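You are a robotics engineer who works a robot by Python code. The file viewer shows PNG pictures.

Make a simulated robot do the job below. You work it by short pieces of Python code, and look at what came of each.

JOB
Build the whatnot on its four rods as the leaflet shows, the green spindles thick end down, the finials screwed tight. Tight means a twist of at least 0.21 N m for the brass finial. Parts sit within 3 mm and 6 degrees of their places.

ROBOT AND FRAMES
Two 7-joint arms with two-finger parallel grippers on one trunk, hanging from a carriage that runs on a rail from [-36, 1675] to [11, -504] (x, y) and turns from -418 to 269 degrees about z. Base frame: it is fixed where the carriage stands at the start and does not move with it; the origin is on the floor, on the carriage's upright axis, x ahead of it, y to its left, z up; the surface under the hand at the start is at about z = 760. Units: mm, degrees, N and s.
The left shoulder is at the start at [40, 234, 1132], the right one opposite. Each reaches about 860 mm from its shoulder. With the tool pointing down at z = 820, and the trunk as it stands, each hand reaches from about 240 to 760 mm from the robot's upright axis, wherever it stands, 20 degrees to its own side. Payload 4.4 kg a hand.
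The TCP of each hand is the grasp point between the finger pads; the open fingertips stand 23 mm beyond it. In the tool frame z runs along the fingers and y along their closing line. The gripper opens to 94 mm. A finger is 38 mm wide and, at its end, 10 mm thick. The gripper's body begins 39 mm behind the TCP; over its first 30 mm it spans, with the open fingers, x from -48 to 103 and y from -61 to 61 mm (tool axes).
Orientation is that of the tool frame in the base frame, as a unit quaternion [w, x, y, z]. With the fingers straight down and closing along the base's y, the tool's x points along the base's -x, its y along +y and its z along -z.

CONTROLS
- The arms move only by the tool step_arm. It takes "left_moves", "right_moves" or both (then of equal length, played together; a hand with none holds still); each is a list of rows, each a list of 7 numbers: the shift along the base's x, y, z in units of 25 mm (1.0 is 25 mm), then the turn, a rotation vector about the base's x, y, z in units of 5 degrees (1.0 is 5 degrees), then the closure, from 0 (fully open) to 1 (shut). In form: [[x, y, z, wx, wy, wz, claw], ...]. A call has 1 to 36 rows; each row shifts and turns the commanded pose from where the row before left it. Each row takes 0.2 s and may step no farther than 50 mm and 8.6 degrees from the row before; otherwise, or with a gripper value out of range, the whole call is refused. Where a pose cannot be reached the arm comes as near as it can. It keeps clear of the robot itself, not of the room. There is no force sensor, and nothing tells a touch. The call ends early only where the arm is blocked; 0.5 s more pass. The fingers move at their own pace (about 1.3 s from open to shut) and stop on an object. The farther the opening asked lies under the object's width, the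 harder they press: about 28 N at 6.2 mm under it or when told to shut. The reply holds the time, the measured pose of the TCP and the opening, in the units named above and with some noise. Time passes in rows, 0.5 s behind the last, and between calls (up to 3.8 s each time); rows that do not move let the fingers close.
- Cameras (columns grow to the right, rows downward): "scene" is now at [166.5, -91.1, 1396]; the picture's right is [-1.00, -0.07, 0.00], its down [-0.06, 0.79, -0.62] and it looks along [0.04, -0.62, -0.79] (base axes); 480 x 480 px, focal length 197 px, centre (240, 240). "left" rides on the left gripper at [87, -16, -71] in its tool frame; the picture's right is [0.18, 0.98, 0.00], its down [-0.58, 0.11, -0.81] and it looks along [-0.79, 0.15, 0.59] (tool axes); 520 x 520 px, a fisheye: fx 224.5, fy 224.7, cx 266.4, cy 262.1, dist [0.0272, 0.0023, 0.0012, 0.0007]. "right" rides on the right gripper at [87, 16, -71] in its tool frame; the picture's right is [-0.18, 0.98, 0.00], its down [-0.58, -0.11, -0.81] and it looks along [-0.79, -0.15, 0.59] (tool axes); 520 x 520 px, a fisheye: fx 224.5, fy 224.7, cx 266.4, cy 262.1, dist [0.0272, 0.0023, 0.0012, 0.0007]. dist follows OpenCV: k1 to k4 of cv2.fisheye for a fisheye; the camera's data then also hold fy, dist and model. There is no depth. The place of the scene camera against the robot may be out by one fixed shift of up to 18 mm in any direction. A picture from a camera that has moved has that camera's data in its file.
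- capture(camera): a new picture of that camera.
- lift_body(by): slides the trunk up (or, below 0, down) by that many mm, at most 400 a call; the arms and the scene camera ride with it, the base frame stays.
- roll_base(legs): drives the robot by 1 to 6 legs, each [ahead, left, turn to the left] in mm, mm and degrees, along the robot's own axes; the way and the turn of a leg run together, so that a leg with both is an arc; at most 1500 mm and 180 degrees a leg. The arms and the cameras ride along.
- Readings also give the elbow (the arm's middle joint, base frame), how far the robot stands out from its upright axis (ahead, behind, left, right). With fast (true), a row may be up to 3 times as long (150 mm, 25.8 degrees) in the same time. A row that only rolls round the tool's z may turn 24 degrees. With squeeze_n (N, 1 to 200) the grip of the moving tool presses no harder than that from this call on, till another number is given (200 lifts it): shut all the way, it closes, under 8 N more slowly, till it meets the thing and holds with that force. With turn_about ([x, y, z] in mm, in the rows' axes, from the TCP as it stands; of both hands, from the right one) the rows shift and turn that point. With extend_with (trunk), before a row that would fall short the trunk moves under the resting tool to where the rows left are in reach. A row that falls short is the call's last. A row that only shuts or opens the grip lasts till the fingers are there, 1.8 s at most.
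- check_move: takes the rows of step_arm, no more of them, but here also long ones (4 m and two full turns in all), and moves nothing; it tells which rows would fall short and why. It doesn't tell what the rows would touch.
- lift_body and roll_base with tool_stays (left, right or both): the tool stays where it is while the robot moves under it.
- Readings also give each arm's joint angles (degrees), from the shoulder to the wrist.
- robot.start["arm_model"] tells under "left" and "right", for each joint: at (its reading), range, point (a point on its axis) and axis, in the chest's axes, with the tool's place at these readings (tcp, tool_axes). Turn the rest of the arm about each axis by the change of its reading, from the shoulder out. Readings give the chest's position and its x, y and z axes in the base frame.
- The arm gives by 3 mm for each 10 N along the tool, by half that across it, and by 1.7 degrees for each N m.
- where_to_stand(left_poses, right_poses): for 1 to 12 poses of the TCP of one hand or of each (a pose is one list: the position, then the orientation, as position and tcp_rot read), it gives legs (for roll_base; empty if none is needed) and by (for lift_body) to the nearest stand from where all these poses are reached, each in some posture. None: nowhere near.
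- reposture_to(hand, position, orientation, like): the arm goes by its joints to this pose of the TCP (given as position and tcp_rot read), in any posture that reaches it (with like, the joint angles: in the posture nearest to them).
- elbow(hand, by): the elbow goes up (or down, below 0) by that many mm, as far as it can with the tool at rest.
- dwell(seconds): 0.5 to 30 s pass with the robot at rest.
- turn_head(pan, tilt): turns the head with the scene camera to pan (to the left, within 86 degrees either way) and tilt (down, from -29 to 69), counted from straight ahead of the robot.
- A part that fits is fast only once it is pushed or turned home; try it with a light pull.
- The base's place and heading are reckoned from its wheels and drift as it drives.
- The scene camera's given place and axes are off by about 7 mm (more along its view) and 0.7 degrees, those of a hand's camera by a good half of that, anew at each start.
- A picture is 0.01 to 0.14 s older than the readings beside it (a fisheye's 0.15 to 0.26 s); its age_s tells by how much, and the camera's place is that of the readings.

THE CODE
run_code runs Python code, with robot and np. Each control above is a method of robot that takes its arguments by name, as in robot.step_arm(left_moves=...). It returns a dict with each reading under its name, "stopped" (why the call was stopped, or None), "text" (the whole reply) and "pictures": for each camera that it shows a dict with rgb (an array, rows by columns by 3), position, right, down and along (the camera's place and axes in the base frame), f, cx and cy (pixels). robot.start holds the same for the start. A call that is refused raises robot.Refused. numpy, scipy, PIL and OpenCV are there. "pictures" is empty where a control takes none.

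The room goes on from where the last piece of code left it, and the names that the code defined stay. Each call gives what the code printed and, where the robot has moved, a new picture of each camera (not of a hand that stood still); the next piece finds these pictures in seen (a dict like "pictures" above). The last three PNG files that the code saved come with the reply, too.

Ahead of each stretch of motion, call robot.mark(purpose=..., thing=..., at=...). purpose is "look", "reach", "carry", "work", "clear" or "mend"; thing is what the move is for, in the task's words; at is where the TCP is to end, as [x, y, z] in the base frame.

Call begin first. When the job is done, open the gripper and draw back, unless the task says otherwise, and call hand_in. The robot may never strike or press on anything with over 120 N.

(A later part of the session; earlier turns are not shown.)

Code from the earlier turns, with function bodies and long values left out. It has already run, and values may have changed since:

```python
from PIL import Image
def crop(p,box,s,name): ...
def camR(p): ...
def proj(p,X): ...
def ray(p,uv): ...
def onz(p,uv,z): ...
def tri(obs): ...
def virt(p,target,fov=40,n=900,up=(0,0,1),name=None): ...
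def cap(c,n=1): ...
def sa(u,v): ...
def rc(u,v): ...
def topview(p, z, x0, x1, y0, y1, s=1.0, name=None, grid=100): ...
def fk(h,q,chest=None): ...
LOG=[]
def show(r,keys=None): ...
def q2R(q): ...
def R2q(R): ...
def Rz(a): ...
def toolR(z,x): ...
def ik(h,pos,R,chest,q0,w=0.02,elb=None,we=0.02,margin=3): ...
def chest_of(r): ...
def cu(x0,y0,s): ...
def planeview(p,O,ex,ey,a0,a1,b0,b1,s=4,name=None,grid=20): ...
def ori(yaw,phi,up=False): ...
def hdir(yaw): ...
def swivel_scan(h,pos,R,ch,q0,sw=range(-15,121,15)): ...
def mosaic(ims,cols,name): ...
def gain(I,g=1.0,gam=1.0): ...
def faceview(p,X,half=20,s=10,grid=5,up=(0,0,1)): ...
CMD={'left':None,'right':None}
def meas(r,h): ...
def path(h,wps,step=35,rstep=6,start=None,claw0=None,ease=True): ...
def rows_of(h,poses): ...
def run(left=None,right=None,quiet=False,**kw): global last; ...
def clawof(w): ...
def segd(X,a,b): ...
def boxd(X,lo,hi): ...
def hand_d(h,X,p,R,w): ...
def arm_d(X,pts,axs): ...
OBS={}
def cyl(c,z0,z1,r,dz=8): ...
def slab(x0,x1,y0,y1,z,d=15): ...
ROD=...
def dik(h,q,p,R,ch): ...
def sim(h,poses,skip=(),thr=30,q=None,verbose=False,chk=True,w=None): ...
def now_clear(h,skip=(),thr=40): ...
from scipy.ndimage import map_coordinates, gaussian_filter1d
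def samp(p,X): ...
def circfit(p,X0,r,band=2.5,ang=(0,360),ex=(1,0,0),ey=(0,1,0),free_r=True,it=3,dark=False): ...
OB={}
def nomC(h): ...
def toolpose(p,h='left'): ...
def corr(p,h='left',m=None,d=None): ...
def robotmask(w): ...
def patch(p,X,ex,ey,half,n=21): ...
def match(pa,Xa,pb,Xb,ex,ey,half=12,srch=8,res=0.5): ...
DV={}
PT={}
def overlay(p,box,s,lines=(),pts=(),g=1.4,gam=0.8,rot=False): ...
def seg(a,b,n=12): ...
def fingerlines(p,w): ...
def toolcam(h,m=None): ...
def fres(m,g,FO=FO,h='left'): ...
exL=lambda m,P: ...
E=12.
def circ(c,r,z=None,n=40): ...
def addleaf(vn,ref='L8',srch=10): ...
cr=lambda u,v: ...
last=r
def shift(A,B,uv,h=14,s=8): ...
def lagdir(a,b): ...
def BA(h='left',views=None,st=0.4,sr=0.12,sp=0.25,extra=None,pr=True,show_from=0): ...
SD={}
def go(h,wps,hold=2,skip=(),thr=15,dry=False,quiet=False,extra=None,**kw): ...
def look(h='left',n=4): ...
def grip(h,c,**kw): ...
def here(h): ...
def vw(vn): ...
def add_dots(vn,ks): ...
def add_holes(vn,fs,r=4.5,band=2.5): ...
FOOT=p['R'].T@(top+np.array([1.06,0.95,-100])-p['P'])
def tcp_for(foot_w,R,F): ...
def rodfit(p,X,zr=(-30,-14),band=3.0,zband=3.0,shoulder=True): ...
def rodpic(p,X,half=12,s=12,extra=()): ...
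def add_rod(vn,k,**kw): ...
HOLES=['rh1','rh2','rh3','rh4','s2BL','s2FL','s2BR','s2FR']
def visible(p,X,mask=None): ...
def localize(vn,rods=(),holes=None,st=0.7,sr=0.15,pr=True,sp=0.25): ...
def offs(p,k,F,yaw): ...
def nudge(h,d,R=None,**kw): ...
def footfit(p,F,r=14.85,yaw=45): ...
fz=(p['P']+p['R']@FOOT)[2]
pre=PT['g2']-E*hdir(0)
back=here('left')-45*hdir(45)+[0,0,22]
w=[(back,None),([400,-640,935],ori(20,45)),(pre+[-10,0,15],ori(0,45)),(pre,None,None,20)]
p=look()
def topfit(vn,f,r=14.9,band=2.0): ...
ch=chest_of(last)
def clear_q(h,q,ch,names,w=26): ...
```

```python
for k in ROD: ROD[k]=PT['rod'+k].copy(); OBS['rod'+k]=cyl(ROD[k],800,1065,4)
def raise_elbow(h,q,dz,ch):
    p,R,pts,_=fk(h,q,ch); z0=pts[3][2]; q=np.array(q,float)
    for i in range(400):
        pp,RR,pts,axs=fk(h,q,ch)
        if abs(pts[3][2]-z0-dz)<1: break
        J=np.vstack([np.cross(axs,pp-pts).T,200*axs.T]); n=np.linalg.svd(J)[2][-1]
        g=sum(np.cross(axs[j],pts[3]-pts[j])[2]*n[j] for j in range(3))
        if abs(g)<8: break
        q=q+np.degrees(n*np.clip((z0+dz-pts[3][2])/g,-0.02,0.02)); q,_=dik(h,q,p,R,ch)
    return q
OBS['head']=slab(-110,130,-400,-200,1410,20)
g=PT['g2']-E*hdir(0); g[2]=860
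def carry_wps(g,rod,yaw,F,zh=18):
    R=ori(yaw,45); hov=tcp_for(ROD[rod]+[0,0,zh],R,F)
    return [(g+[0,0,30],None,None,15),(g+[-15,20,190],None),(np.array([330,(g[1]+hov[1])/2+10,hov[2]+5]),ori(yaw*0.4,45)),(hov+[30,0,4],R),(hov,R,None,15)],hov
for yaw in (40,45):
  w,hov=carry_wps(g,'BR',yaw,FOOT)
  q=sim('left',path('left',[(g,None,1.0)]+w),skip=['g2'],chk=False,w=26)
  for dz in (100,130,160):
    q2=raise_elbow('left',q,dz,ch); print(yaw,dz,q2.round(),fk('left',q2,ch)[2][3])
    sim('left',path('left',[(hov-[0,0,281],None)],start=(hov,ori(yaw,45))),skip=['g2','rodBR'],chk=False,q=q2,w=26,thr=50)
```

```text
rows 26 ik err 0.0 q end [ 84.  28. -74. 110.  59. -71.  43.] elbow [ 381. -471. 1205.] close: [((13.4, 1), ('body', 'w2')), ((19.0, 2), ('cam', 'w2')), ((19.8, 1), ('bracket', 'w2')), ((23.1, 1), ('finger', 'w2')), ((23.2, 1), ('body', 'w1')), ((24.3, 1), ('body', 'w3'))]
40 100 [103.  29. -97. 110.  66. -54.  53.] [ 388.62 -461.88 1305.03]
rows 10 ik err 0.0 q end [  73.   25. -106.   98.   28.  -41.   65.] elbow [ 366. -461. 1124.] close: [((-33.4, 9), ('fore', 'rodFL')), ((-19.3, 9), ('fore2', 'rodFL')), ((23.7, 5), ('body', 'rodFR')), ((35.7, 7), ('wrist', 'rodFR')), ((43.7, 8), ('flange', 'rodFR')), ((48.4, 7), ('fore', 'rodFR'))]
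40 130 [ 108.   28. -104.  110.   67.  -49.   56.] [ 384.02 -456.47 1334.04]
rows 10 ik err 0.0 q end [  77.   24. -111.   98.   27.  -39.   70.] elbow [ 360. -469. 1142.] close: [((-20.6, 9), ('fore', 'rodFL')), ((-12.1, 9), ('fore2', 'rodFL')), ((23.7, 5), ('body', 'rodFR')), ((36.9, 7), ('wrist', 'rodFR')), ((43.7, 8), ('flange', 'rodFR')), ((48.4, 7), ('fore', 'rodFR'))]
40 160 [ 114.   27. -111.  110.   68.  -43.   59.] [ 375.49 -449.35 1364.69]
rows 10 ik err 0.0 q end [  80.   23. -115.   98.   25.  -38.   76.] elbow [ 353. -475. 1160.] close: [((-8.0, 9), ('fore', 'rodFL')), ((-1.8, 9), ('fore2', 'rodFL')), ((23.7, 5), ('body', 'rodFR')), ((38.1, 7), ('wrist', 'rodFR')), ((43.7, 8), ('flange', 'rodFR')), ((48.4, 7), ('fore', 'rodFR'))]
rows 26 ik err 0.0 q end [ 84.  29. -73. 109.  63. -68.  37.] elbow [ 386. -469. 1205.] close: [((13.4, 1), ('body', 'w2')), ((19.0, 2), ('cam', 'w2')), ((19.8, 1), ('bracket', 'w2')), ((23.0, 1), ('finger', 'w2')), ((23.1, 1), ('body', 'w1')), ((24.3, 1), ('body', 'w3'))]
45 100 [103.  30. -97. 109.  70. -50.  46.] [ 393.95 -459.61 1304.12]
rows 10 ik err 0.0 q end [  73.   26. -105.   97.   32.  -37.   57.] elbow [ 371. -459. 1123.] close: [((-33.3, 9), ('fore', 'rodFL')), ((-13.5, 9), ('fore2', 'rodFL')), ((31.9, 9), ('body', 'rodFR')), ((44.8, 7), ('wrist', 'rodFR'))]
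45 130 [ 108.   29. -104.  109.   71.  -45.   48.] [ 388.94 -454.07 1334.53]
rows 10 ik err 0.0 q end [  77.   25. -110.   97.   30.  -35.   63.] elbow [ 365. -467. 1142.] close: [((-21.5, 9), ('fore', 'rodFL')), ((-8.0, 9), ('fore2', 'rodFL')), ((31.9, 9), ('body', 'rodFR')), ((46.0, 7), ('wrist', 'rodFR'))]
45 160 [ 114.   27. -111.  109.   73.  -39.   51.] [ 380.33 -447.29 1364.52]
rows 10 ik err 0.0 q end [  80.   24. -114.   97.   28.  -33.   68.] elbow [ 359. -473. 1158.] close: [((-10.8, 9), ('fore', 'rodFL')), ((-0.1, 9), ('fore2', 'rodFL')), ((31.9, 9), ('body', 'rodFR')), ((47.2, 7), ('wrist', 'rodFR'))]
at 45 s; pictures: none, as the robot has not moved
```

```python
yaw=42
w,hov=carry_wps(g,'BR',yaw,FOOT)
q=sim('left',path('left',[(g,None,1.0)]+w),skip=['g2'],chk=False,w=26,thr=10)
def desc(q,hov,z1,yaw,names=('rodFR','rodFL','head'),pr=True):
    p=fk('left',q,ch)[0]
    for z in np.arange(p[2],z1-1,-10):
        q,e=dik('left',q,np.array([hov[0],hov[1],z]),ori(yaw,45),ch)
        if pr and int(round((p[2]-z)/10))%4==0: print(' ',int(z),q.round(),fk('left',q,ch)[2][3].round(),clear_q('left',q,ch,names))
    print(' end',int(z),q.round(),fk('left',q,ch)[2][3].round(),clear_q('left',q,ch,names)); return q
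q1=desc(q,hov,1050,yaw)
for dz in (150,200,230):
    q2=raise_elbow('left',q1,dz,ch); print('raise',dz); desc(q2,hov,890,yaw)
print('top raise')
for dz in (250,290):
    q2=raise_elbow('left',q,dz,ch); print('raise',dz); desc(q2,hov,890,yaw)
```

```text
rows 26 ik err 0.0 q end [ 84.  28. -74. 110.  61. -69.  41.] elbow [ 383. -471. 1205.] close: []
  1171 [ 84.  28. -74. 110.  61. -69.  41.] [ 383. -471. 1205.] {'rodFR': ('cam', 102), 'rodFL': ('fore2', 123), 'head': ('wrist', 142)}
  1131 [ 80.  29. -76. 110.  56. -67.  41.] [ 386. -467. 1182.] {'rodFR': ('cam', 73), 'rodFL': ('fore2', 94), 'head': ('upper', 160)}
  1091 [ 76.  29. -78. 110.  52. -64.  42.] [ 388. -461. 1159.] {'rodFR': ('body', 56), 'rodFL': ('fore2', 66), 'head': ('upper', 160)}
  1051 [ 73.  29. -80. 109.  47. -61.  42.] [ 388. -455. 1136.] {'rodFR': ('body', 35), 'rodFL': ('fore2', 38), 'head': ('upper', 160)}
 end 1051 [ 73.  29. -80. 109.  47. -61.  42.] [ 388. -455. 1136.] {'rodFR': ('body', 35), 'rodFL': ('fore2', 38), 'head': ('upper', 160)}
raise 150
  1051 [ 101.   26. -115.  109.   48.  -39.   67.] [ 371. -473. 1286.] {'rodFR': ('body', 35), 'rodFL': ('fore', 122), 'head': ('upper', 153)}
  1011 [  96.   25. -115.  108.   42.  -39.   69.] [ 369. -477. 1254.] {'rodFR': ('body', 27), 'rodFL': ('fore', 88), 'head': ('upper', 156)}
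  971 [  90.   25. -115.  105.   36.  -38.   71.] [ 365. -479. 1222.] {'rodFR': ('body', 27), 'rodFL': ('fore', 54), 'head': ('upper', 159)}
  931 [  85.   24. -115.  102.   31.  -37.   72.] [ 361. -478. 1191.] {'rodFR': ('body', 27), 'rodFL': ('fore', 22), 'head': ('upper', 160)}
  891 [  80.   23. -115.   98.   26.  -36.   73.] [ 355. -475. 1160.] {'rodFR': ('body', 27), 'rodFL': ('fore', -8), 'head': ('upper', 160)}
 end 891 [  80.   23. -115.   98.   26.  -36.   73.] [ 355. -475. 1160.] {'rodFR': ('body', 27), 'rodFL': ('fore', -8), 'head': ('upper', 160)}
raise 200
  1051 [ 110.   21. -126.  109.   44.  -32.   80.] [ 345. -471. 1336.] {'rodFR': ('body', 35), 'rodFL': ('fore', 142), 'head': ('upper', 143)}
  1011 [ 103.   21. -125.  108.   38.  -33.   82.] [ 345. -480. 1299.] {'rodFR': ('body', 27), 'rodFL': ('fore', 109), 'head': ('upper', 149)}
  971 [  98.   21. -125.  105.   32.  -34.   83.] [ 344. -485. 1263.] {'rodFR': ('body', 27), 'rodFL': ('fore', 76), 'head': ('upper', 154)}
  931 [  92.   21. -124.  102.   27.  -34.   84.] [ 342. -487. 1227.] {'rodFR': ('body', 27), 'rodFL': ('fore', 45), 'head': ('upper', 157)}
  891 [  86.   20. -124.   98.   22.  -33.   85.] [ 338. -485. 1192.] {'rodFR': ('body', 27), 'rodFL': ('fore', 14), 'head': ('upper', 159)}
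 end 891 [  86.   20. -124.   98.   22.  -33.   85.] [ 338. -485. 1192.] {'rodFR': ('body', 27), 'rodFL': ('fore', 14), 'head': ('upper', 159)}
raise 230
  1051 [ 115.   17. -133.  109.   39.  -27.   91.] [ 322. -467. 1366.] {'rodFR': ('body', 35), 'rodFL': ('wrist', 144), 'head': ('upper', 127)}
  1011 [ 108.   18. -132.  108.   33.  -29.   92.] [ 325. -479. 1327.] {'rodFR': ('body', 27), 'rodFL': ('fore', 121), 'head': ('upper', 140)}
  971 [ 102.   18. -131.  105.   28.  -31.   92.] [ 326. -487. 1288.] {'rodFR': ('body', 27), 'rodFL': ('fore', 89), 'head': ('upper', 148)}
  931 [  96.   18. -130.  102.   23.  -31.   93.] [ 325. -491. 1250.] {'rodFR': ('body', 27), 'rodFL': ('fore', 59), 'head': ('upper', 153)}
  891 [  90.   17. -129.   98.   18.  -31.   94.] [ 323. -491. 1214.] {'rodFR': ('body', 27), 'rodFL': ('fore', 30), 'head': ('upper', 157)}
 end 891 [  90.   17. -129.   98.   18.  -31.   94.] [ 323. -491. 1214.] {'rodFR': ('body', 27), 'rodFL': ('fore', 30), 'head': ('upper', 157)}
top raise
raise 250
  1171 [ 131.   17. -133.  110.   71.  -22.   69.] [ 324. -417. 1454.] {'rodFR': ('cam', 102), 'rodFL': ('cam', 180), 'head': ('fore', 86)}
  1131 [ 124.   19. -131.  110.   59.  -25.   76.] [ 331. -439. 1419.] {'rodFR': ('cam', 73), 'rodFL': ('cam', 166), 'head': ('fore', 112)}
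  1091 [ 117.   20. -129.  110.   51.  -28.   79.] [ 337. -457. 1381.] {'rodFR': ('body', 56), 'rodFL': ('cam', 160), 'head': ('upper', 129)}
  1051 [ 111.   20. -128.  109.   43.  -31.   82.] [ 340. -470. 1343.] {'rodFR': ('body', 35), 'rodFL': ('fore', 145), 'head': ('upper', 140)}
  1011 [ 105.   20. -127.  108.   37.  -32.   84.] [ 341. -480. 1306.] {'rodFR': ('body', 27), 'rodFL': ('fore', 112), 'head': ('upper', 148)}
  971 [  99.   20. -126.  105.   31.  -33.   85.] [ 340. -485. 1269.] {'rodFR': ('body', 27), 'rodFL': ('fore', 79), 'head': ('upper', 153)}
  931 [  93.   20. -126.  102.   26.  -33.   86.] [ 338. -488. 1232.] {'rodFR': ('body', 27), 'rodFL': ('fore', 48), 'head': ('upper', 156)}
  891 [  87.   20. -125.   98.   21.  -32.   86.] [ 335. -487. 1197.] {'rodFR': ('body', 27), 'rodFL': ('fore', 18), 'head': ('upper', 159)}
 end 891 [  87.   20. -125.   98.   21.  -32.   86.] [ 335. -487. 1197.] {'rodFR': ('body', 27), 'rodFL': ('fore', 18), 'head': ('upper', 159)}
raise 290
  1171 [ 138.    9. -144.  110.   60.  -10.   88.] [ 275. -394. 1494.] {'rodFR': ('cam', 102), 'rodFL': ('cam', 180), 'head': ('fore', 58)}
  1131 [ 130.   13. -139.  110.   52.  -18.   89.] [ 299. -426. 1451.] {'rodFR': ('cam', 73), 'rodFL': ('cam', 166), 'head': ('fore2', 85)}
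  1091 [ 122.   15. -136.  110.   45.  -23.   91.] [ 312. -449. 1410.] {'rodFR': ('body', 56), 'rodFL': ('cam', 160), 'head': ('upper', 109)}
  1051 [ 115.   17. -134.  109.   38.  -26.   92.] [ 318. -466. 1370.] {'rodFR': ('body', 35), 'rodFL': ('wrist', 143), 'head': ('upper', 124)}
  1011 [ 109.   17. -133.  108.   32.  -29.   93.] [ 322. -479. 1331.] {'rodFR': ('body', 27), 'rodFL': ('fore', 122), 'head': ('upper', 138)}
  971 [ 102.   17. -132.  105.   27.  -30.   94.] [ 323. -487. 1292.] {'rodFR': ('body', 27), 'rodFL': ('fore', 91), 'head': ('upper', 148)}
  931 [  96.   17. -131.  102.   22.  -31.   95.] [ 322. -491. 1254.] {'rodFR': ('body', 27), 'rodFL': ('fore', 61), 'head': ('upper', 153)}
  891 [  91.   17. -130.   98.   18.  -31.   95.] [ 320. -492. 1217.] {'rodFR': ('body', 27), 'rodFL': ('fore', 32), 'head': ('upper', 157)}
 end 891 [  91.   17. -130.   98.   18.  -31.   95.] [ 320. -492. 1217.] {'rodFR': ('body', 27), 'rodFL': ('fore', 32), 'head': ('upper', 157)}
at 45 s; pictures: none, as the robot has not moved
```

```python
q0=np.array(last['left_joint angles']); ch0=chest_of(last)
for up in (150,220):
  for rod,yaw in (('BR',42),('FR',0),('FR',20)):
    w,hov=carry_wps(g,rod,yaw,FOOT)
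    q=q0.copy()
    for p_,R_,c_ in path('left',[(g,None),(g+[0,0,40],None)]): q,e=dik('left',q,p_,R_,ch0)
    ch=(ch0[0]+[0,0,up],ch0[1])
    for p_,R_,c_ in path('left',w[2:],start=(g+[0,0,40+up],ori(0,45))): q,e=dik('left',q,p_,R_,ch)
    print('up',up,rod,yaw,q.round(),e); desc(q,hov,890,yaw,names=('rodFR','rodFL'),pr=False)
ch=ch0
for rod,yaw in (('FR',0),('FR',20),('FR',45),('FR',70)):
    w,hov=carry_wps(g,rod,yaw,FOOT); q=q0.copy()
    for p_,R_,c_ in path('left',[(g,None)]+w): q,e=dik('left',q,p_,R_,ch0)
    print('no lift',rod,yaw,q.round(),e); desc(q,hov,890,yaw,names=('rodFL',),pr=False)
```

```text
up 150 BR 42 [ 69.  29. -80. 108.  44. -59.  42.] 7.393287183648501e-05
 end 891 [ 46.  20. -86.  76.  22. -30.  41.] [ 332. -390. 1134.] {'rodFR': ('body', 27), 'rodFL': ('fore', 1)}
up 150 FR 0 [  60.   15.  -81.  126.   19. -113.   89.] 5.032969634901993e-05
 end 890 [ 42.  15. -99.  94.  -5. -81. 100.] [ 300. -371. 1106.] {'rodFR': ('finger', 8), 'rodFL': ('fore2', 75)}
up 150 FR 20 [ 61.  22. -81. 131.  22. -96.  75.] 6.456239952360453e-05
 end 890 [ 41.  21. -96.  98.  -7. -64.  84.] [ 341. -358. 1107.] {'rodFR': ('finger', 8), 'rodFL': ('fore2', 75)}
up 220 BR 42 [ 62.  28. -82. 104.  37. -54.  41.] 7.596107717953536e-05
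 end 891 [ 42.  14. -87.  60.  20. -20.  39.] [ 293. -376. 1179.] {'rodFR': ('body', 27), 'rodFL': ('fore', 27)}
up 220 FR 0 [  49.   16.  -82.  122.    7. -106.   84.] 4.835503062568353e-05
 end 890 [ 34.  12. -95.  81. -13. -71. 100.] [ 281. -332. 1142.] {'rodFR': ('finger', 8), 'rodFL': ('fore2', 109)}
up 220 FR 20 [ 50.  23. -82. 126.  12. -89.  71.] 5.916686871000866e-05
 end 890 [ 33.  18. -92.  84. -14. -54.  84.] [ 319. -324. 1145.] {'rodFR': ('finger', 8), 'rodFL': ('fore2', 103)}
no lift FR 0 [  90.   14.  -80.  128.   52. -113.  102.] 5.424610762667415e-05
 end 890 [  67.   14. -109.  116.   17.  -95.  111.] [ 299. -464. 1082.] {'rodFL': ('fore2', -2)}
no lift FR 20 [  86.   21.  -76.  132.   50. -100.   83.] 6.603872657717564e-05
 end 890 [  61.   23. -102.  120.   10.  -80.   88.] [ 354. -434. 1054.] {'rodFL': ('fore2', 19)}
no lift FR 45 [ 84.  30. -73. 132.  57. -79.  57.] 8.864890178357385e-05
 end 890 [ 55.  31. -92. 120.  17. -58.  57.] [ 402. -401. 1038.] {'rodFL': ('fore', 40)}
no lift FR 70 [ 83.  35. -72. 127.  76. -63.  24.] 9.683137942474392e-05
 end 890 [ 55.  35. -88. 115.  45. -42.  16.] [ 422. -393. 1046.] {'rodFL': ('fore', 18)}
at 45 s; pictures: none, as the robot has not moved
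```

```python
g=PT['g2']-E*hdir(0); g[2]=860
r=go('left',[(g,ori(0,45))],step=20,hold=1)
pg=look(n=2)
r=grip('left',1.0)
robot.mark(purpose='carry',thing='green spindle',at=[1,-635,889])
r=go('left',[(here('left')+[0,0,30],None,None,14),(here('left')+[0,0,60],None)],hold=0)
def lift(by,**kw):
    global last
    c0=np.array(last['chest position']); r=robot.lift_body(by=by,**kw); last=r; LOG.append(r)
    for h in CMD:
        if kw.get('tool_stays') not in (h,'both'): CMD[h]=(CMD[h][0]+[0,0,by],CMD[h][1])
    print('lift',r['stopped'],np.array(r['chest position'])-c0,[(h,meas(r,h)[0]-CMD[h][0]) for h in CMD]); return r
r=lift(250)
OBS.pop('g2'); OBS.pop('head')
TOP=pg['R'].T@(PT['g2']-pg['P']); F0=TOP+pg['R'].T@np.array([0.6,0.95,-100]); print(F0,FOOT)
Rp=ori(42,45); hov=tcp_for(ROD['BR']+[0,0,18],Rp,F0)
w=[([330,-660,1182],ori(12,45)),([150,-630,1182],ori(32,45)),(hov+[30,0,4],Rp),(hov,Rp,None,15)]
go('left',w+[(hov-[0,0,281],None)],dry=True)
```

```text
left t 45.7 stop None pos [ 484.8 -700.2  860.3] err [-0.67  0.12 -0.3 ] rot err [-0.08 -0.06 -0.15] w 58.5 q [51.8, 61.3, -76.7, 78.1, 46.6, -25.8, 39.8] elb [550.0, -294.6, 1112.6]
L21 P [ 485.35 -700.53  860.45] P-cmd [-0.12 -0.21 -0.15] rot [-0.08  0.06 -0.08]
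left t 46.9 stop None pos [ 484.9 -700.1  860.6] err [-0.57  0.22  0.  ] rot err [-0.08 -0.06 -0.15] w 26.3 q [51.8, 61.3, -76.6, 78.1, 46.6, -25.8, 39.8] elb [550.0, -294.6, 1112.6]
left t 48.1 stop None pos [ 486.3 -699.   922.6] err [0.83 1.32 2.  ] rot err [ 0.1   0.06 -0.29] w 26.3 q [56.1, 65.8, -75.1, 85.3, 51.0, -32.3, 37.2] elb [563.0, -284.8, 1139.4]
lift None [  0.4   0.5 251.2] [('left', array([-0.97,  2.22,  0.2 ])), ('right', array([-0.3,  0.1, -0.4]))]
[56.15  1.93 70.87] [55.85  0.43 70.12]
rows 27 ik err 0.0 q end [ 41.  10. -88.  51.  20. -14.  39.] elbow [ 267. -371. 1202.] close: [((-6.5, 19), ('finger', 'rodBR')), ((9.0, 21), ('box', 'rodBR')), ((14.0, 21), ('body', 'rodBR')), ((25.0, 26), ('body', 'rodFR'))]
every row is in reach
at 52 s; pictures: scene, right, left
```

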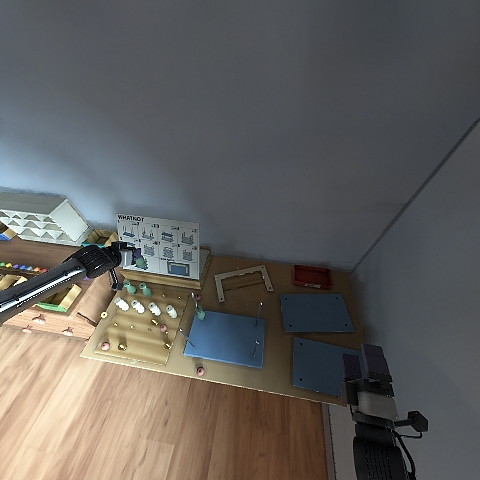

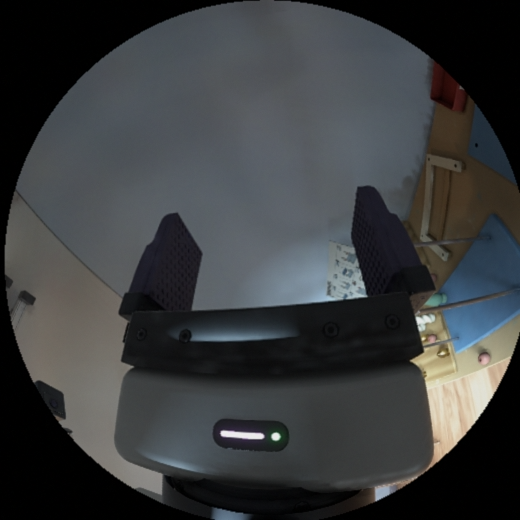

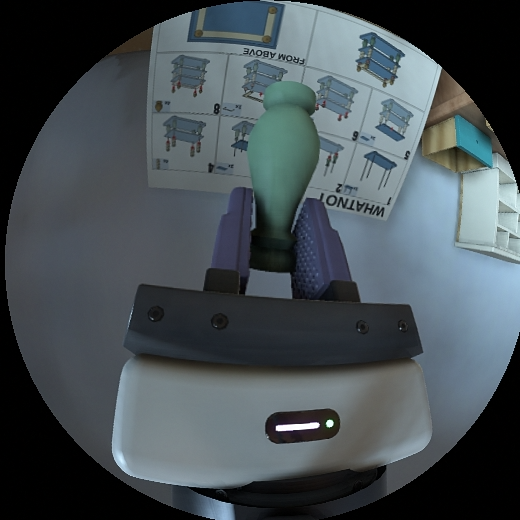

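```python
def inhand(p,F0,H=100.,rt=14.9,rf=14.85,yaw=0,pic=None,band=3):
    f=p['P']+p['R']@F0; top=f+[0,0,H]
    a=top-p['position']; a[2]=0; a/=np.linalg.norm(a); r=np.cross(a,[0,0,1]); Z=np.array([0,0,1.])
    an=np.radians(np.linspace(-40,25,14)); zz=np.arange(-4,4,0.1)
    I=samp(p,top+rt*(np.sin(an)[:,None,None]*r-np.cos(an)[:,None,None]*a)+zz[None,:,None]*Z)
    G=np.linalg.norm(gaussian_filter1d(I,3,axis=1,order=1,mode='nearest'),axis=-1); dz=np.median(zz[G.argmax(1)])
    f=f+dz*Z; top=top+dz*Z
    X,rr,e=circfit(p,f,rf,band=band,ang=(90-yaw-75,90-yaw+65)); X2,_,e2=circfit(p,X,rf,band=1.5,ang=(90-yaw-75,90-yaw+65),free_r=False)
    print('dz',round(dz,2),'foot shift',X2-f,'r free',round(rr,2),round(e,2),round(e2,2))
    if pic: overlay(p,(225,55,355,295),4,[circ(top,rt),circ(X2,rf)],g=1.8,rot=True).save(pic)
    return p['R'].T@(X2-p['P'])
p=look(); inhand(vw('L14'),FOOT); F=inhand(p,FOOT); print(F,FOOT)
hov=tcp_for(ROD['BR']+[0,0,18],Rp,F)
w=[([330,-660,1182],ori(12,45)),([150,-630,1182],ori(32,45)),(hov+[30,0,6],Rp),(hov+[0,0,5],Rp,None,15),(hov,Rp,None,8)]
r=go('left',w)
p=look(); p,ims=localize(p['name'],['BR']); F=inhand(p,F,yaw=42); d=offs(p,'BR',F,42); mosaic(ims+[overlay(p,(120,0,400,220),2.5,[circ(ROD['BR'],4),circ(p['P']+p['R']@F,14.85)],rot=True)],2,'a.png')
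```

```text
L22 P [ 485.93 -698.75 1171.55] P-cmd [0.46 1.57 0.95] rot [-0.09  0.13 -0.15]
dz -0.1 foot shift [ 0.02 -0.1   0.  ] r free 14.82 0.09 0.1
dz -1.5 foot shift [ 0.18 -1.69  0.  ] r free 14.8 0.16 0.13
[55.72  0.62 72.37] [55.85  0.43 70.12]
left t 55.6 stop None pos [  -0.7 -633.1 1175.9] err [-0.9   1.41  2.16] rot err [-0.14 -0.13 -0.01] w 26.3 q [59.4, 27.7, -82.3, 102.1, 34.1, -51.8, 41.5] elb [377.8, -426.8, 1309.0]
L23 P [   0.23 -632.49 1176.47] P-cmd [0.04 2.02 2.72] rot [-0.22 -0.01  0.18]
L23 d [ 0.83 -0.81 -0.51  0.07 -0.24 -0.04] {'rh3': [-0.1, 0.0], 'rh4': [-0.3, -0.1], 's2BL': [0.1, -0.1], 's2BR': [0.1, -0.0], 's2FR': [0.0, -0.1], 'rodBR': [0.1, 0.0]}
dz 0.3 foot shift [0.14 0.43 0.  ] r free 15.1 0.08 0.08
foot-rod [ 0.32  1.08 21.11] depth -1.02 side 0.48
at 56 s; pictures: scene, left, a.png
```

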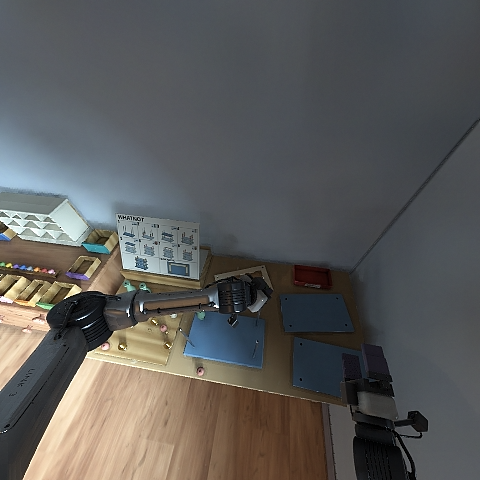

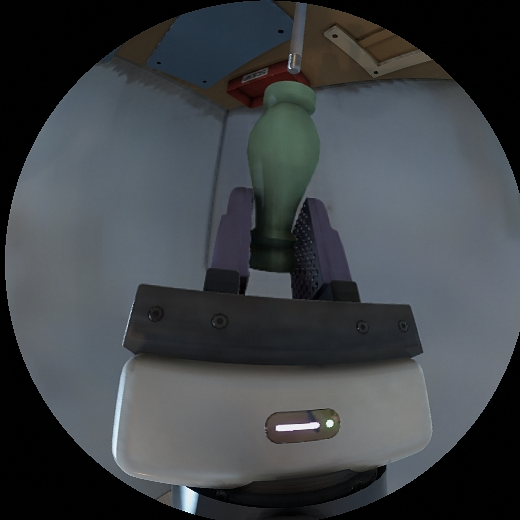

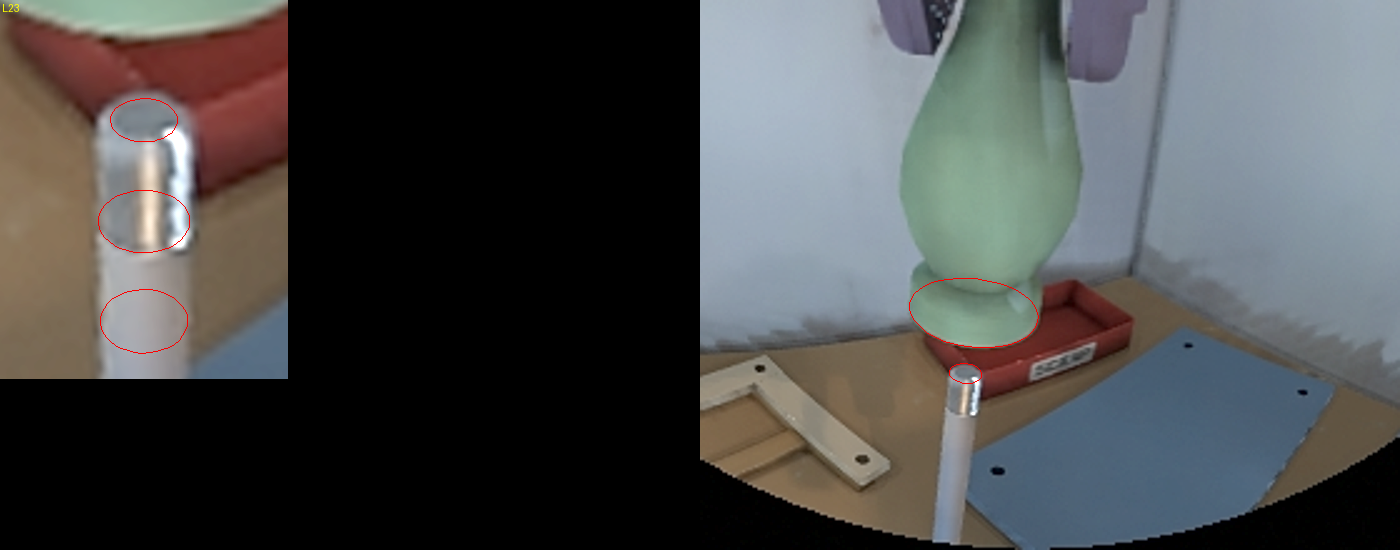

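```python
BA(extra=exL,st=0.7,sr=0.15,show_from=12)
for k in ROD: ROD[k]=PT['rod'+k].copy(); print(k,ROD[k],SD['rod'+k])
p=vw('L23'); d=offs(p,'BR',F,42)
r=nudge('left',[-d[0],-d[1],7-d[2]],step=8)
p=look(); p,ims=localize(p['name'],['BR']); d=offs(p,'BR',F,42); mosaic(ims,3,'a.png')
```

```text
mount [-5.04 -3.18  2.51 -0.41  0.01 -0.08] +- [0.23 0.22 0.2  0.09 0.11 0.09]
L23 6 [ 0.45 -0.35 -0.26  0.06 -0.19 -0.04] rms 0.06 []
FR [ -10.19 -513.07 1063.84] [0.76 0.76 0.68]
BR [  -6.69 -643.04 1064.62] [0.66 0.74 0.56]
FL [ 253.21 -507.69 1063.61] [1.63 0.64 1.19]
BL [ 253.5  -637.77 1064.69] [0.41 0.55 0.47]
foot-rod [ 0.43  1.19 21.32] depth -1.17 side 0.48
left t 56.7 stop None pos [  -1.7 -633.6 1160.2] err [-1.47  2.1   0.77] rot err [-0.14 -0.13 -0.01] w 26.3 q [58.2, 27.2, -82.6, 100.4, 33.0, -50.4, 41.2] elb [381.2, -422.8, 1303.9]
L24 P [   0.53 -633.46 1160.71] P-cmd [0.77 2.24 1.29] rot [-0.24 -0.08  0.07]
L24 d [-0.56 -0.61  0.7   0.02 -0.08  0.06] {'rh3': [-0.0, -0.1], 'rh4': [-0.1, -0.0], 's2BL': [0.1, -0.0], 's2FR': [0.1, -0.0], 'rodBR': [-0.0, 0.1]}
foot-rod [-0.32 -0.12  6.54] depth 0.31 side 0.16
at 57 s; pictures: scene, left, a.png
```

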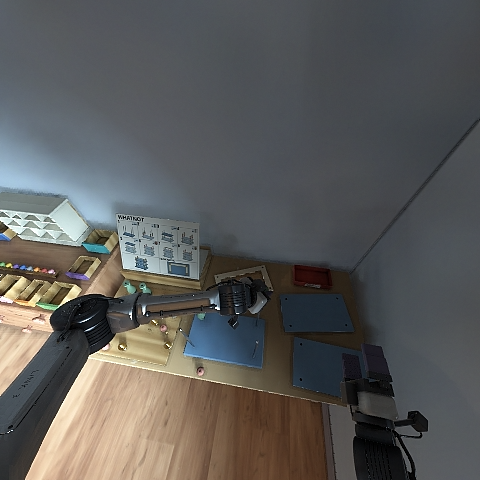

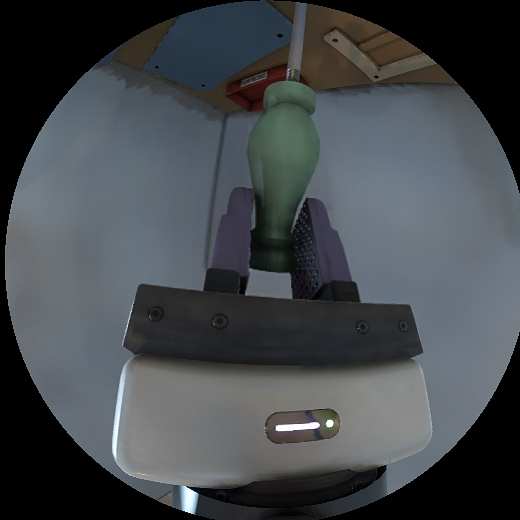

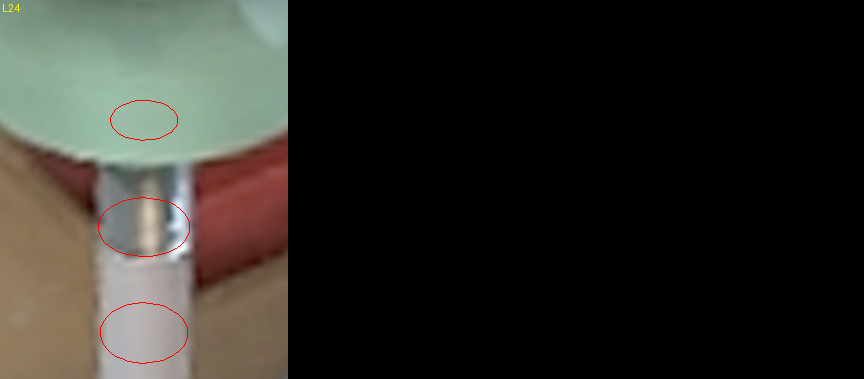

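```python
r=nudge('left',[0.2,0.1,-15.5],step=6,hold=1)
p=look(); s,rr,e=footfit(p,F,yaw=42); d=offs(p,'BR',F,42)
if np.linalg.norm(s)<1.5 and d[2]<-6:
    r=nudge('left',[0,0,-185],step=22,hold=1)
    p=look(); s,rr,e=footfit(p,F,yaw=42); d=offs(p,'BR',F,42)
    go('left',[(here('left')+[0,0,-70],None)],dry=True,skip=['rodBR'],thr=45)
```

```text
left t 57.8 stop None pos [   1.5 -633.4 1144.2] err [1.53 2.2  0.27] rot err [-0.14 -0.13 -0.01] w 26.3 q [56.7, 26.9, -82.8, 99.0, 31.8, -48.9, 40.9] elb [373.1, -419.8, 1295.9]
L25 P [   1.48 -634.41 1145.3 ] P-cmd [1.51 1.2  1.37] rot [-0.11 -0.    0.09]
foot moved in hand [ 0.01 -0.03  0.  ] 14.98 0.08
foot-rod [ 0.91 -0.29 -9.58] depth -0.4 side -0.87
left t 60.2 stop None pos [   0.1 -633.1  958.3] err [ 0.13  2.5  -0.63] rot err [-0.17  0.09 -0.18] w 26.3 q [43.8, 17.5, -86.2, 69.9, 20.4, -25.9, 39.9] elb [317.6, -381.3, 1220.4]
L26 P [   0.88 -633.87  959.58] P-cmd [0.91 1.73 0.66] rot [-0.16  0.19 -0.12]
foot moved in hand [0.61 0.71 0.  ] 15.22 0.09
foot-rod [  -0.02    0.2  -195.26] depth -0.14 side 0.15
rows 5 ik err 0.0 q end [ 41.  10. -88.  51.  21. -14.  38.] elbow [ 267. -371. 1200.] close: [((26.8, 0), ('body', 'rodFR')), ((34.2, 2), ('wrist', 'rodFR')), ((42.0, 1), ('fore', 'rodFL'))]
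every row is in reach
at 60 s; pictures: scene, left
```

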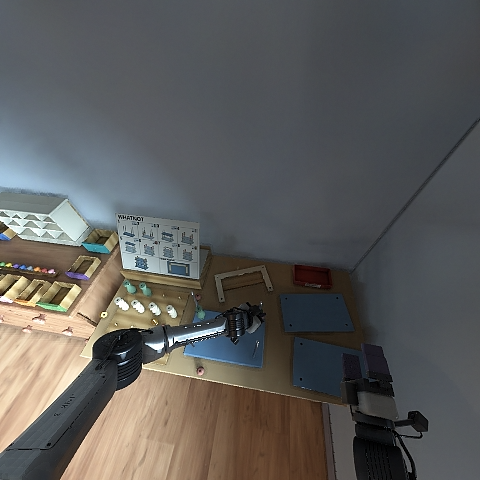

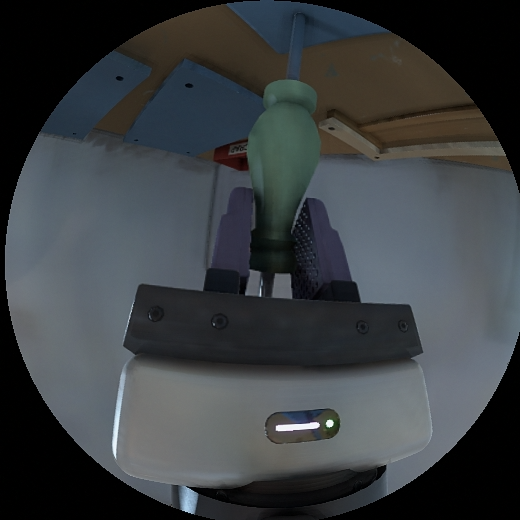

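```python
r=nudge('left',[0,0,800.7-(ROD['BR'][2]+d[2])],step=20,hold=0)
robot.mark(purpose='clear',thing='green spindle',at=[25,-610,1120])
r=grip('left',clawof(58))
OBS['gBR']=cyl(ROD['BR'],800,900,17)
pre=PT['g3']-E*hdir(0); pre[2]=908
b=here('left')-18*hdir(42)
w=[(b+[0,0,25],None),(np.r_[b[:2],1105],None),([60,-620,1135],ori(38,45)),([330,-650,1158],ori(15,45)),(pre+[0,0,250],ori(0,45))]
go('left',w,dry=True,step=40)
r=go('left',w[:2],hold=0,step=40)
robot.mark(purpose='reach',thing='green spindle',at=[572,-698,860])
r=go('left',w[2:],hold=0,step=45)
r=lift(-250)
p=look()
overlay(p,(100,0,480,300),3.5,[circ(PT['g3'],15),circ(PT['g4'],15),circ(PT['w3'],4.5)],g=1.5,rot=True).save('a.png')
```

```text
left t 61.5 stop None pos [  -1.3 -632.9  890.6] err [-1.27  2.7   0.33] rot err [-0.26  0.05 -0.14] w 26.3 q [40.3, 10.3, -86.9, 51.8, 20.3, -14.4, 37.3] elb [270.2, -370.3, 1199.0]
left t 62.4 stop None pos [  -1.1 -633.1  890.3] err [-1.07  2.5   0.03] rot err [-0.26  0.05 -0.14] w 58.3 q [40.3, 10.3, -86.9, 51.7, 20.2, -14.4, 37.3] elb [269.0, -371.9, 1197.8]
rows 23 ik err 0.0 q end [ 58.  67. -79.  72.  75. -24.  12.] elbow [ 567. -280. 1394.] close: [((12.0, 0), ('finger', 'gBR')), ((21.1, 0), ('box', 'rodBR')), ((24.3, 0), ('finger', 'rodBR')), ((26.0, 0), ('body', 'rodBR')), ((26.8, 0), ('body', 'rodFR'))]
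every row is in reach
left t 64.3 stop None pos [  12.3 -621.4 1105.6] err [0.29 0.83 0.  ] rot err [-0.04 -0.09 -0.05] w 58.3 q [52.7, 28.2, -83.4, 97.8, 28.0, -45.3, 41.0] elb [380.9, -402.6, 1275.6]
left t 67.6 stop None pos [ 571.5 -696.9 1158.4] err [ 0.99  1.55 -0.2 ] rot err [ 0.03 -0.02 -0.26] w 58.3 q [58.1, 66.9, -79.3, 71.6, 75.4, -23.7, 11.4] elb [568.5, -283.9, 1397.1]
lift None [   0.3    0.9 -250.6] [('left', array([ 1.99,  0.55, -0.1 ])), ('right', array([1.2, 0.2, 1.2]))]
L27 P [ 572.38 -697.74  909.82] P-cmd [1.87 0.71 1.22] rot [-0.05 -0.02 -0.11]
at 71 s; pictures: scene, right, left, a.png
```

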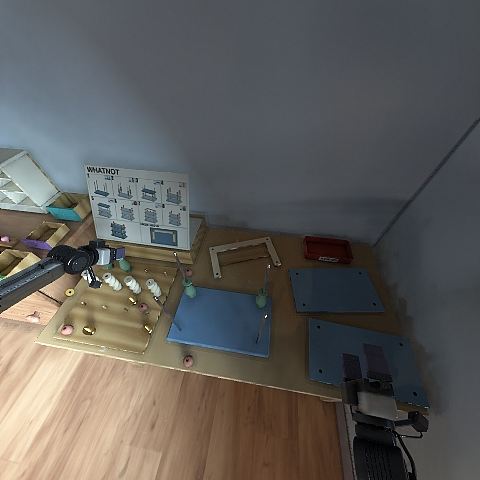

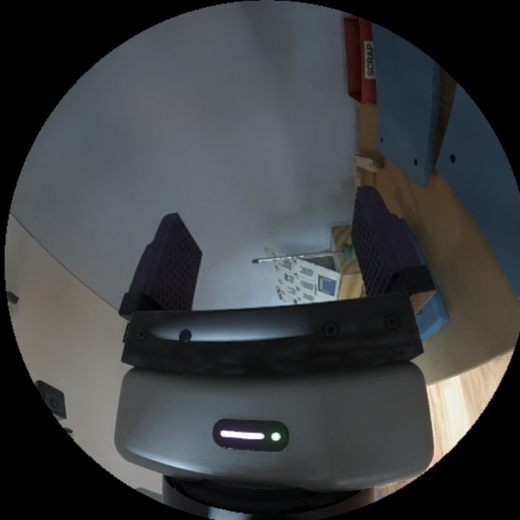

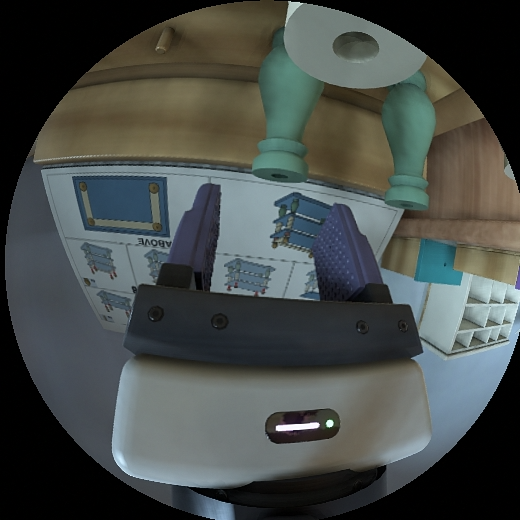

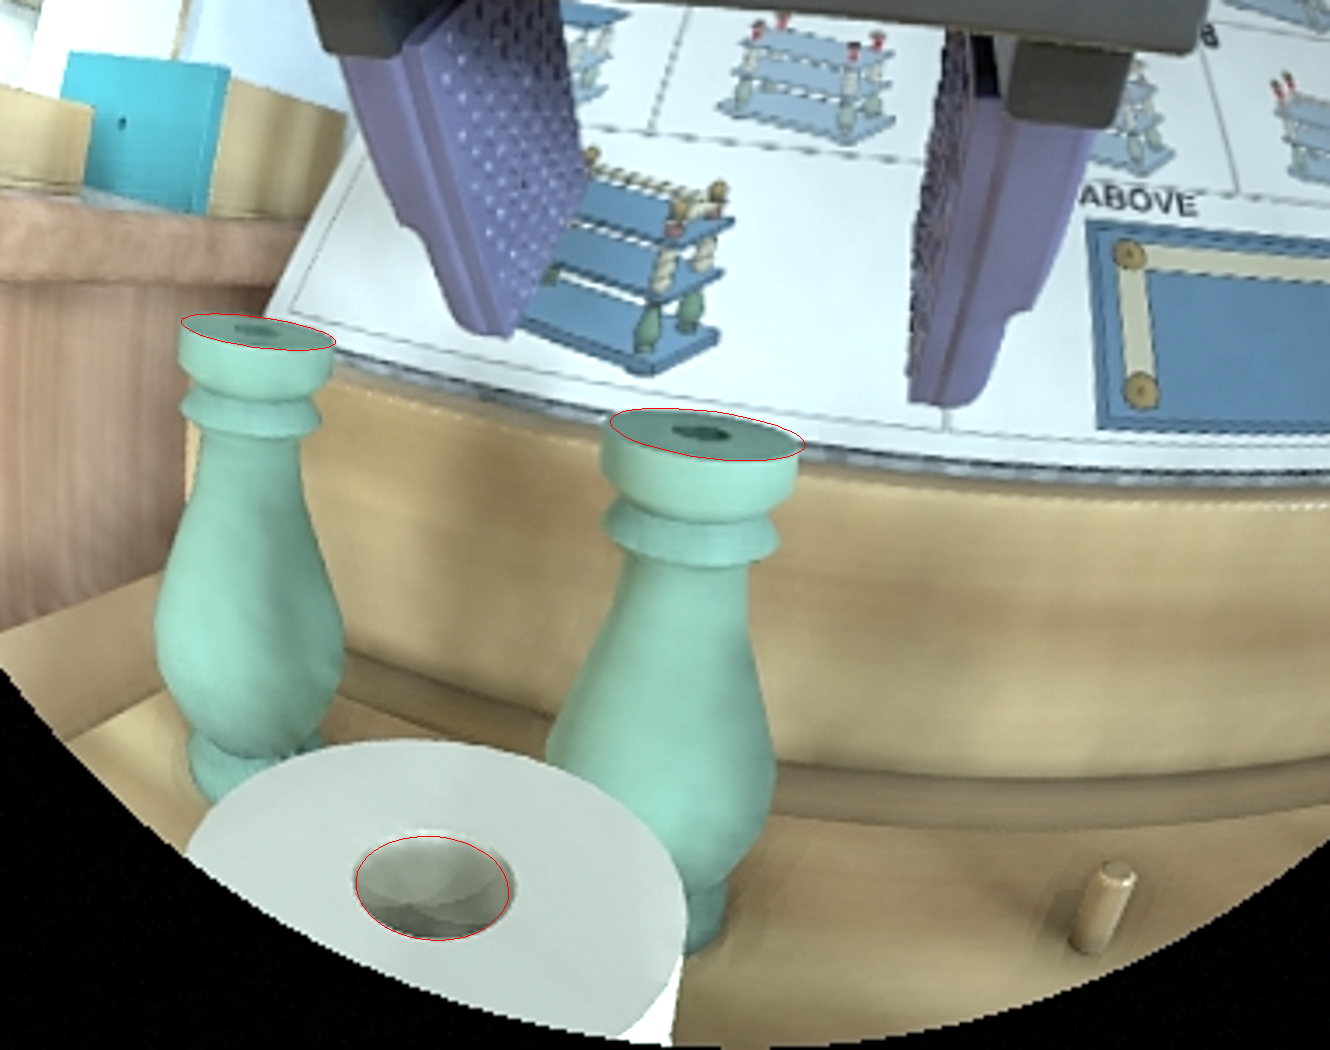

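```python
for f in ['g3','g4']: topfit('L27',f)
add_holes('L27',['w3'],r=4.5,band=1.5); add_dots('L27',[0,1,2])
BA(extra=exL,st=0.7,sr=0.15,show_from=14); print(PT['g3'],PT['g4'],PT['w3'])
def take(f,yaw=0,z=860,E=12,corr_=None):
    g=PT[f]-E*hdir(yaw); g[2]=z
    if corr_ is not None: g=g-corr_
    go('left',[(g,ori(yaw,45))],step=20,hold=0); grip('left',1.0); OBS.pop(f); return g
g=take('g3',corr_=DV['L27'][:3]*[1,1,0])
robot.mark(purpose='carry',thing='green spindle',at=[-3,-506,889])
Rp=ori(45,45); hov=tcp_for(ROD['FR']+[0,0,18],Rp,FOOT)
w=[(g+[0,0,32],None,None,15),(g+[-30,35,180],None),([370,-590,1180],ori(20,45)),([230,-545,1185],ori(35,45)),(hov+[30,0,8],Rp),(hov+[0,0,6],Rp,None,15),(hov,Rp,None,8)]
go('left',w+[(hov-[0,0,281],None)],dry=True,step=40,thr=45,skip=['rodFR'])
r=go('left',w,step=40)
p=look()
for f in ['s1FL','s1BL','s1BR']: PT[f]=onz(vw('L6'),OB[('L6',f)],791.5)
HOLES+=['s1FL','s1BL','s1BR']
p,ims=localize(p['name'],['FR','BR']); F=inhand(p,FOOT,yaw=45); d=offs(p,'FR',F,45); mosaic(ims+[overlay(p,(60,0,400,220),2.5,[circ(ROD['FR'],4),circ(p['P']+p['R']@F,14.85)],rot=True)],3,'a.png')
```

```text
L27 g3 [0.75 1.5  0.  ] 14.82 0.41
L27 g4 [0.16 0.16 0.  ] 15.1 0.48
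L27 w3 [-0.09 -0.17  0.  ] 4.62 0.18
L27 0 [ 0.44  0.09 -0.16] 5.55 0.42
L27 1 [ 0.25 -0.01  0.02] 5.29 0.29
L27 2 [ 0.31  0.21 -0.36] 5.94 0.4
mount [-5.09 -3.14  2.47 -0.41  0.05 -0.06] +- [0.22 0.2  0.2  0.09 0.11 0.08]
L27 6 [-0.32 -0.09  0.16 -0.02 -0.02  0.02] rms 0.07 []
[ 572.33 -710.62  870.3 ] [ 657.64 -708.42  870.44] [ 570.67 -625.01  859.97]
left t 72.4 stop None pos [ 571.8 -696.8  859.6] err [ 0.25  2.03 -1.  ] rot err [ 0.07 -0.12 -0.3 ] w 58.3 q [54.9, 63.1, -80.8, 65.2, 79.4, -18.4, 6.9] elb [552.2, -291.9, 1124.8]
left t 73.6 stop None pos [ 571.8 -697.3  860.8] err [0.25 1.53 0.2 ] rot err [ 0.07  0.03 -0.36] w 26.4 q [54.9, 63.1, -80.8, 65.3, 79.2, -18.4, 7.1] elb [552.2, -291.9, 1124.8]
rows 34 ik err 0.0 q end [ 56.  31. -94. 120.  17. -58.  58.] elbow [ 401. -404. 1044.] close: [((17.8, 0), ('cam', 'w3')), ((19.7, 0), ('body', 'w3')), ((22.8, 0), ('bracket', 'w3')), ((26.9, 0), ('body', 'w2')), ((27.3, 0), ('finger', 'w3')), ((27.3, 28), ('fore', 'rodFL')), ((28.5, 28), ('fore2', 'rodFL')), ((32.4, 0), ('body', 'w4')), ((37.3, 0), ('flange', 'w3')), ((39.9, 0), ('body', 'g4'))]
every row is in reach
left t 79.1 stop None pos [  -4.9 -504.3 1171.6] err [-0.45  1.63  0.09] rot err [-0.22 -0.13  0.18] w 0.1 q [85.8, 29.7, -75.1, 132.6, 57.7, -77.8, 58.6] elb [390.5, -464.2, 1219.2]
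L28 P [  -3.14 -505.07 1171.44] P-cmd [ 1.31  0.87 -0.07] rot [-0.17 -0.04  0.16]
L28 d [-0.88  0.3   1.31 -0.16 -0.21  0.14] {'rh4': [-0.2, -0.1], 's2BL': [-0.1, -0.0], 's2FL': [0.1, 0.1], 's1BL': [0.4, -0.2], 'rodFR': [-0.3, -0.0], 'rodBR': [0.3, 0.3]}
dz -0.3 foot shift [ -9.5  -12.14   0.  ] r free 26.85 0.61 0.43
foot-rod [ -9.73 -11.84  19.55] depth 15.25 side -1.49
at 79 s; pictures: scene, left
```

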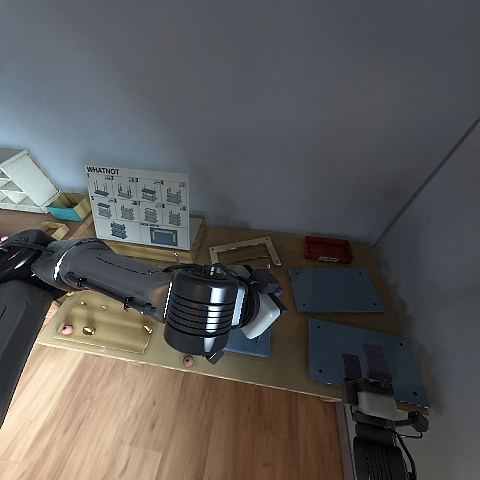

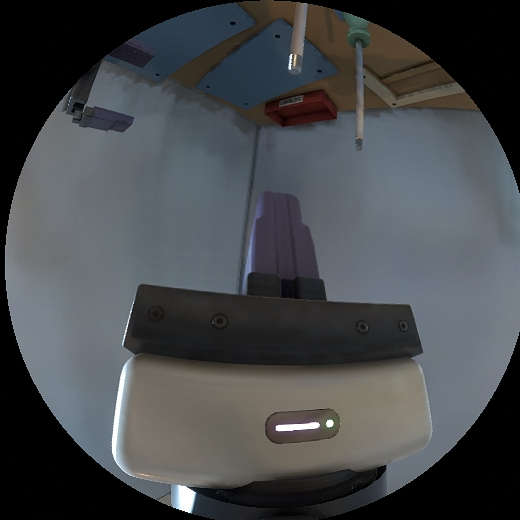

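```python
for k in list(OB):
    if k[0]=='L28' and k[1] in('s1BL',): pass
Sx=cap('scene',5); Rx=cap('right',5)
crop(Sx,(20,200,300,480),4,'a.png')
Image.fromarray(Rx['rgb']).resize((1040,1040),Image.LANCZOS).save('b.png')
```

```text
at 79 s; pictures: a.png, b.png
```

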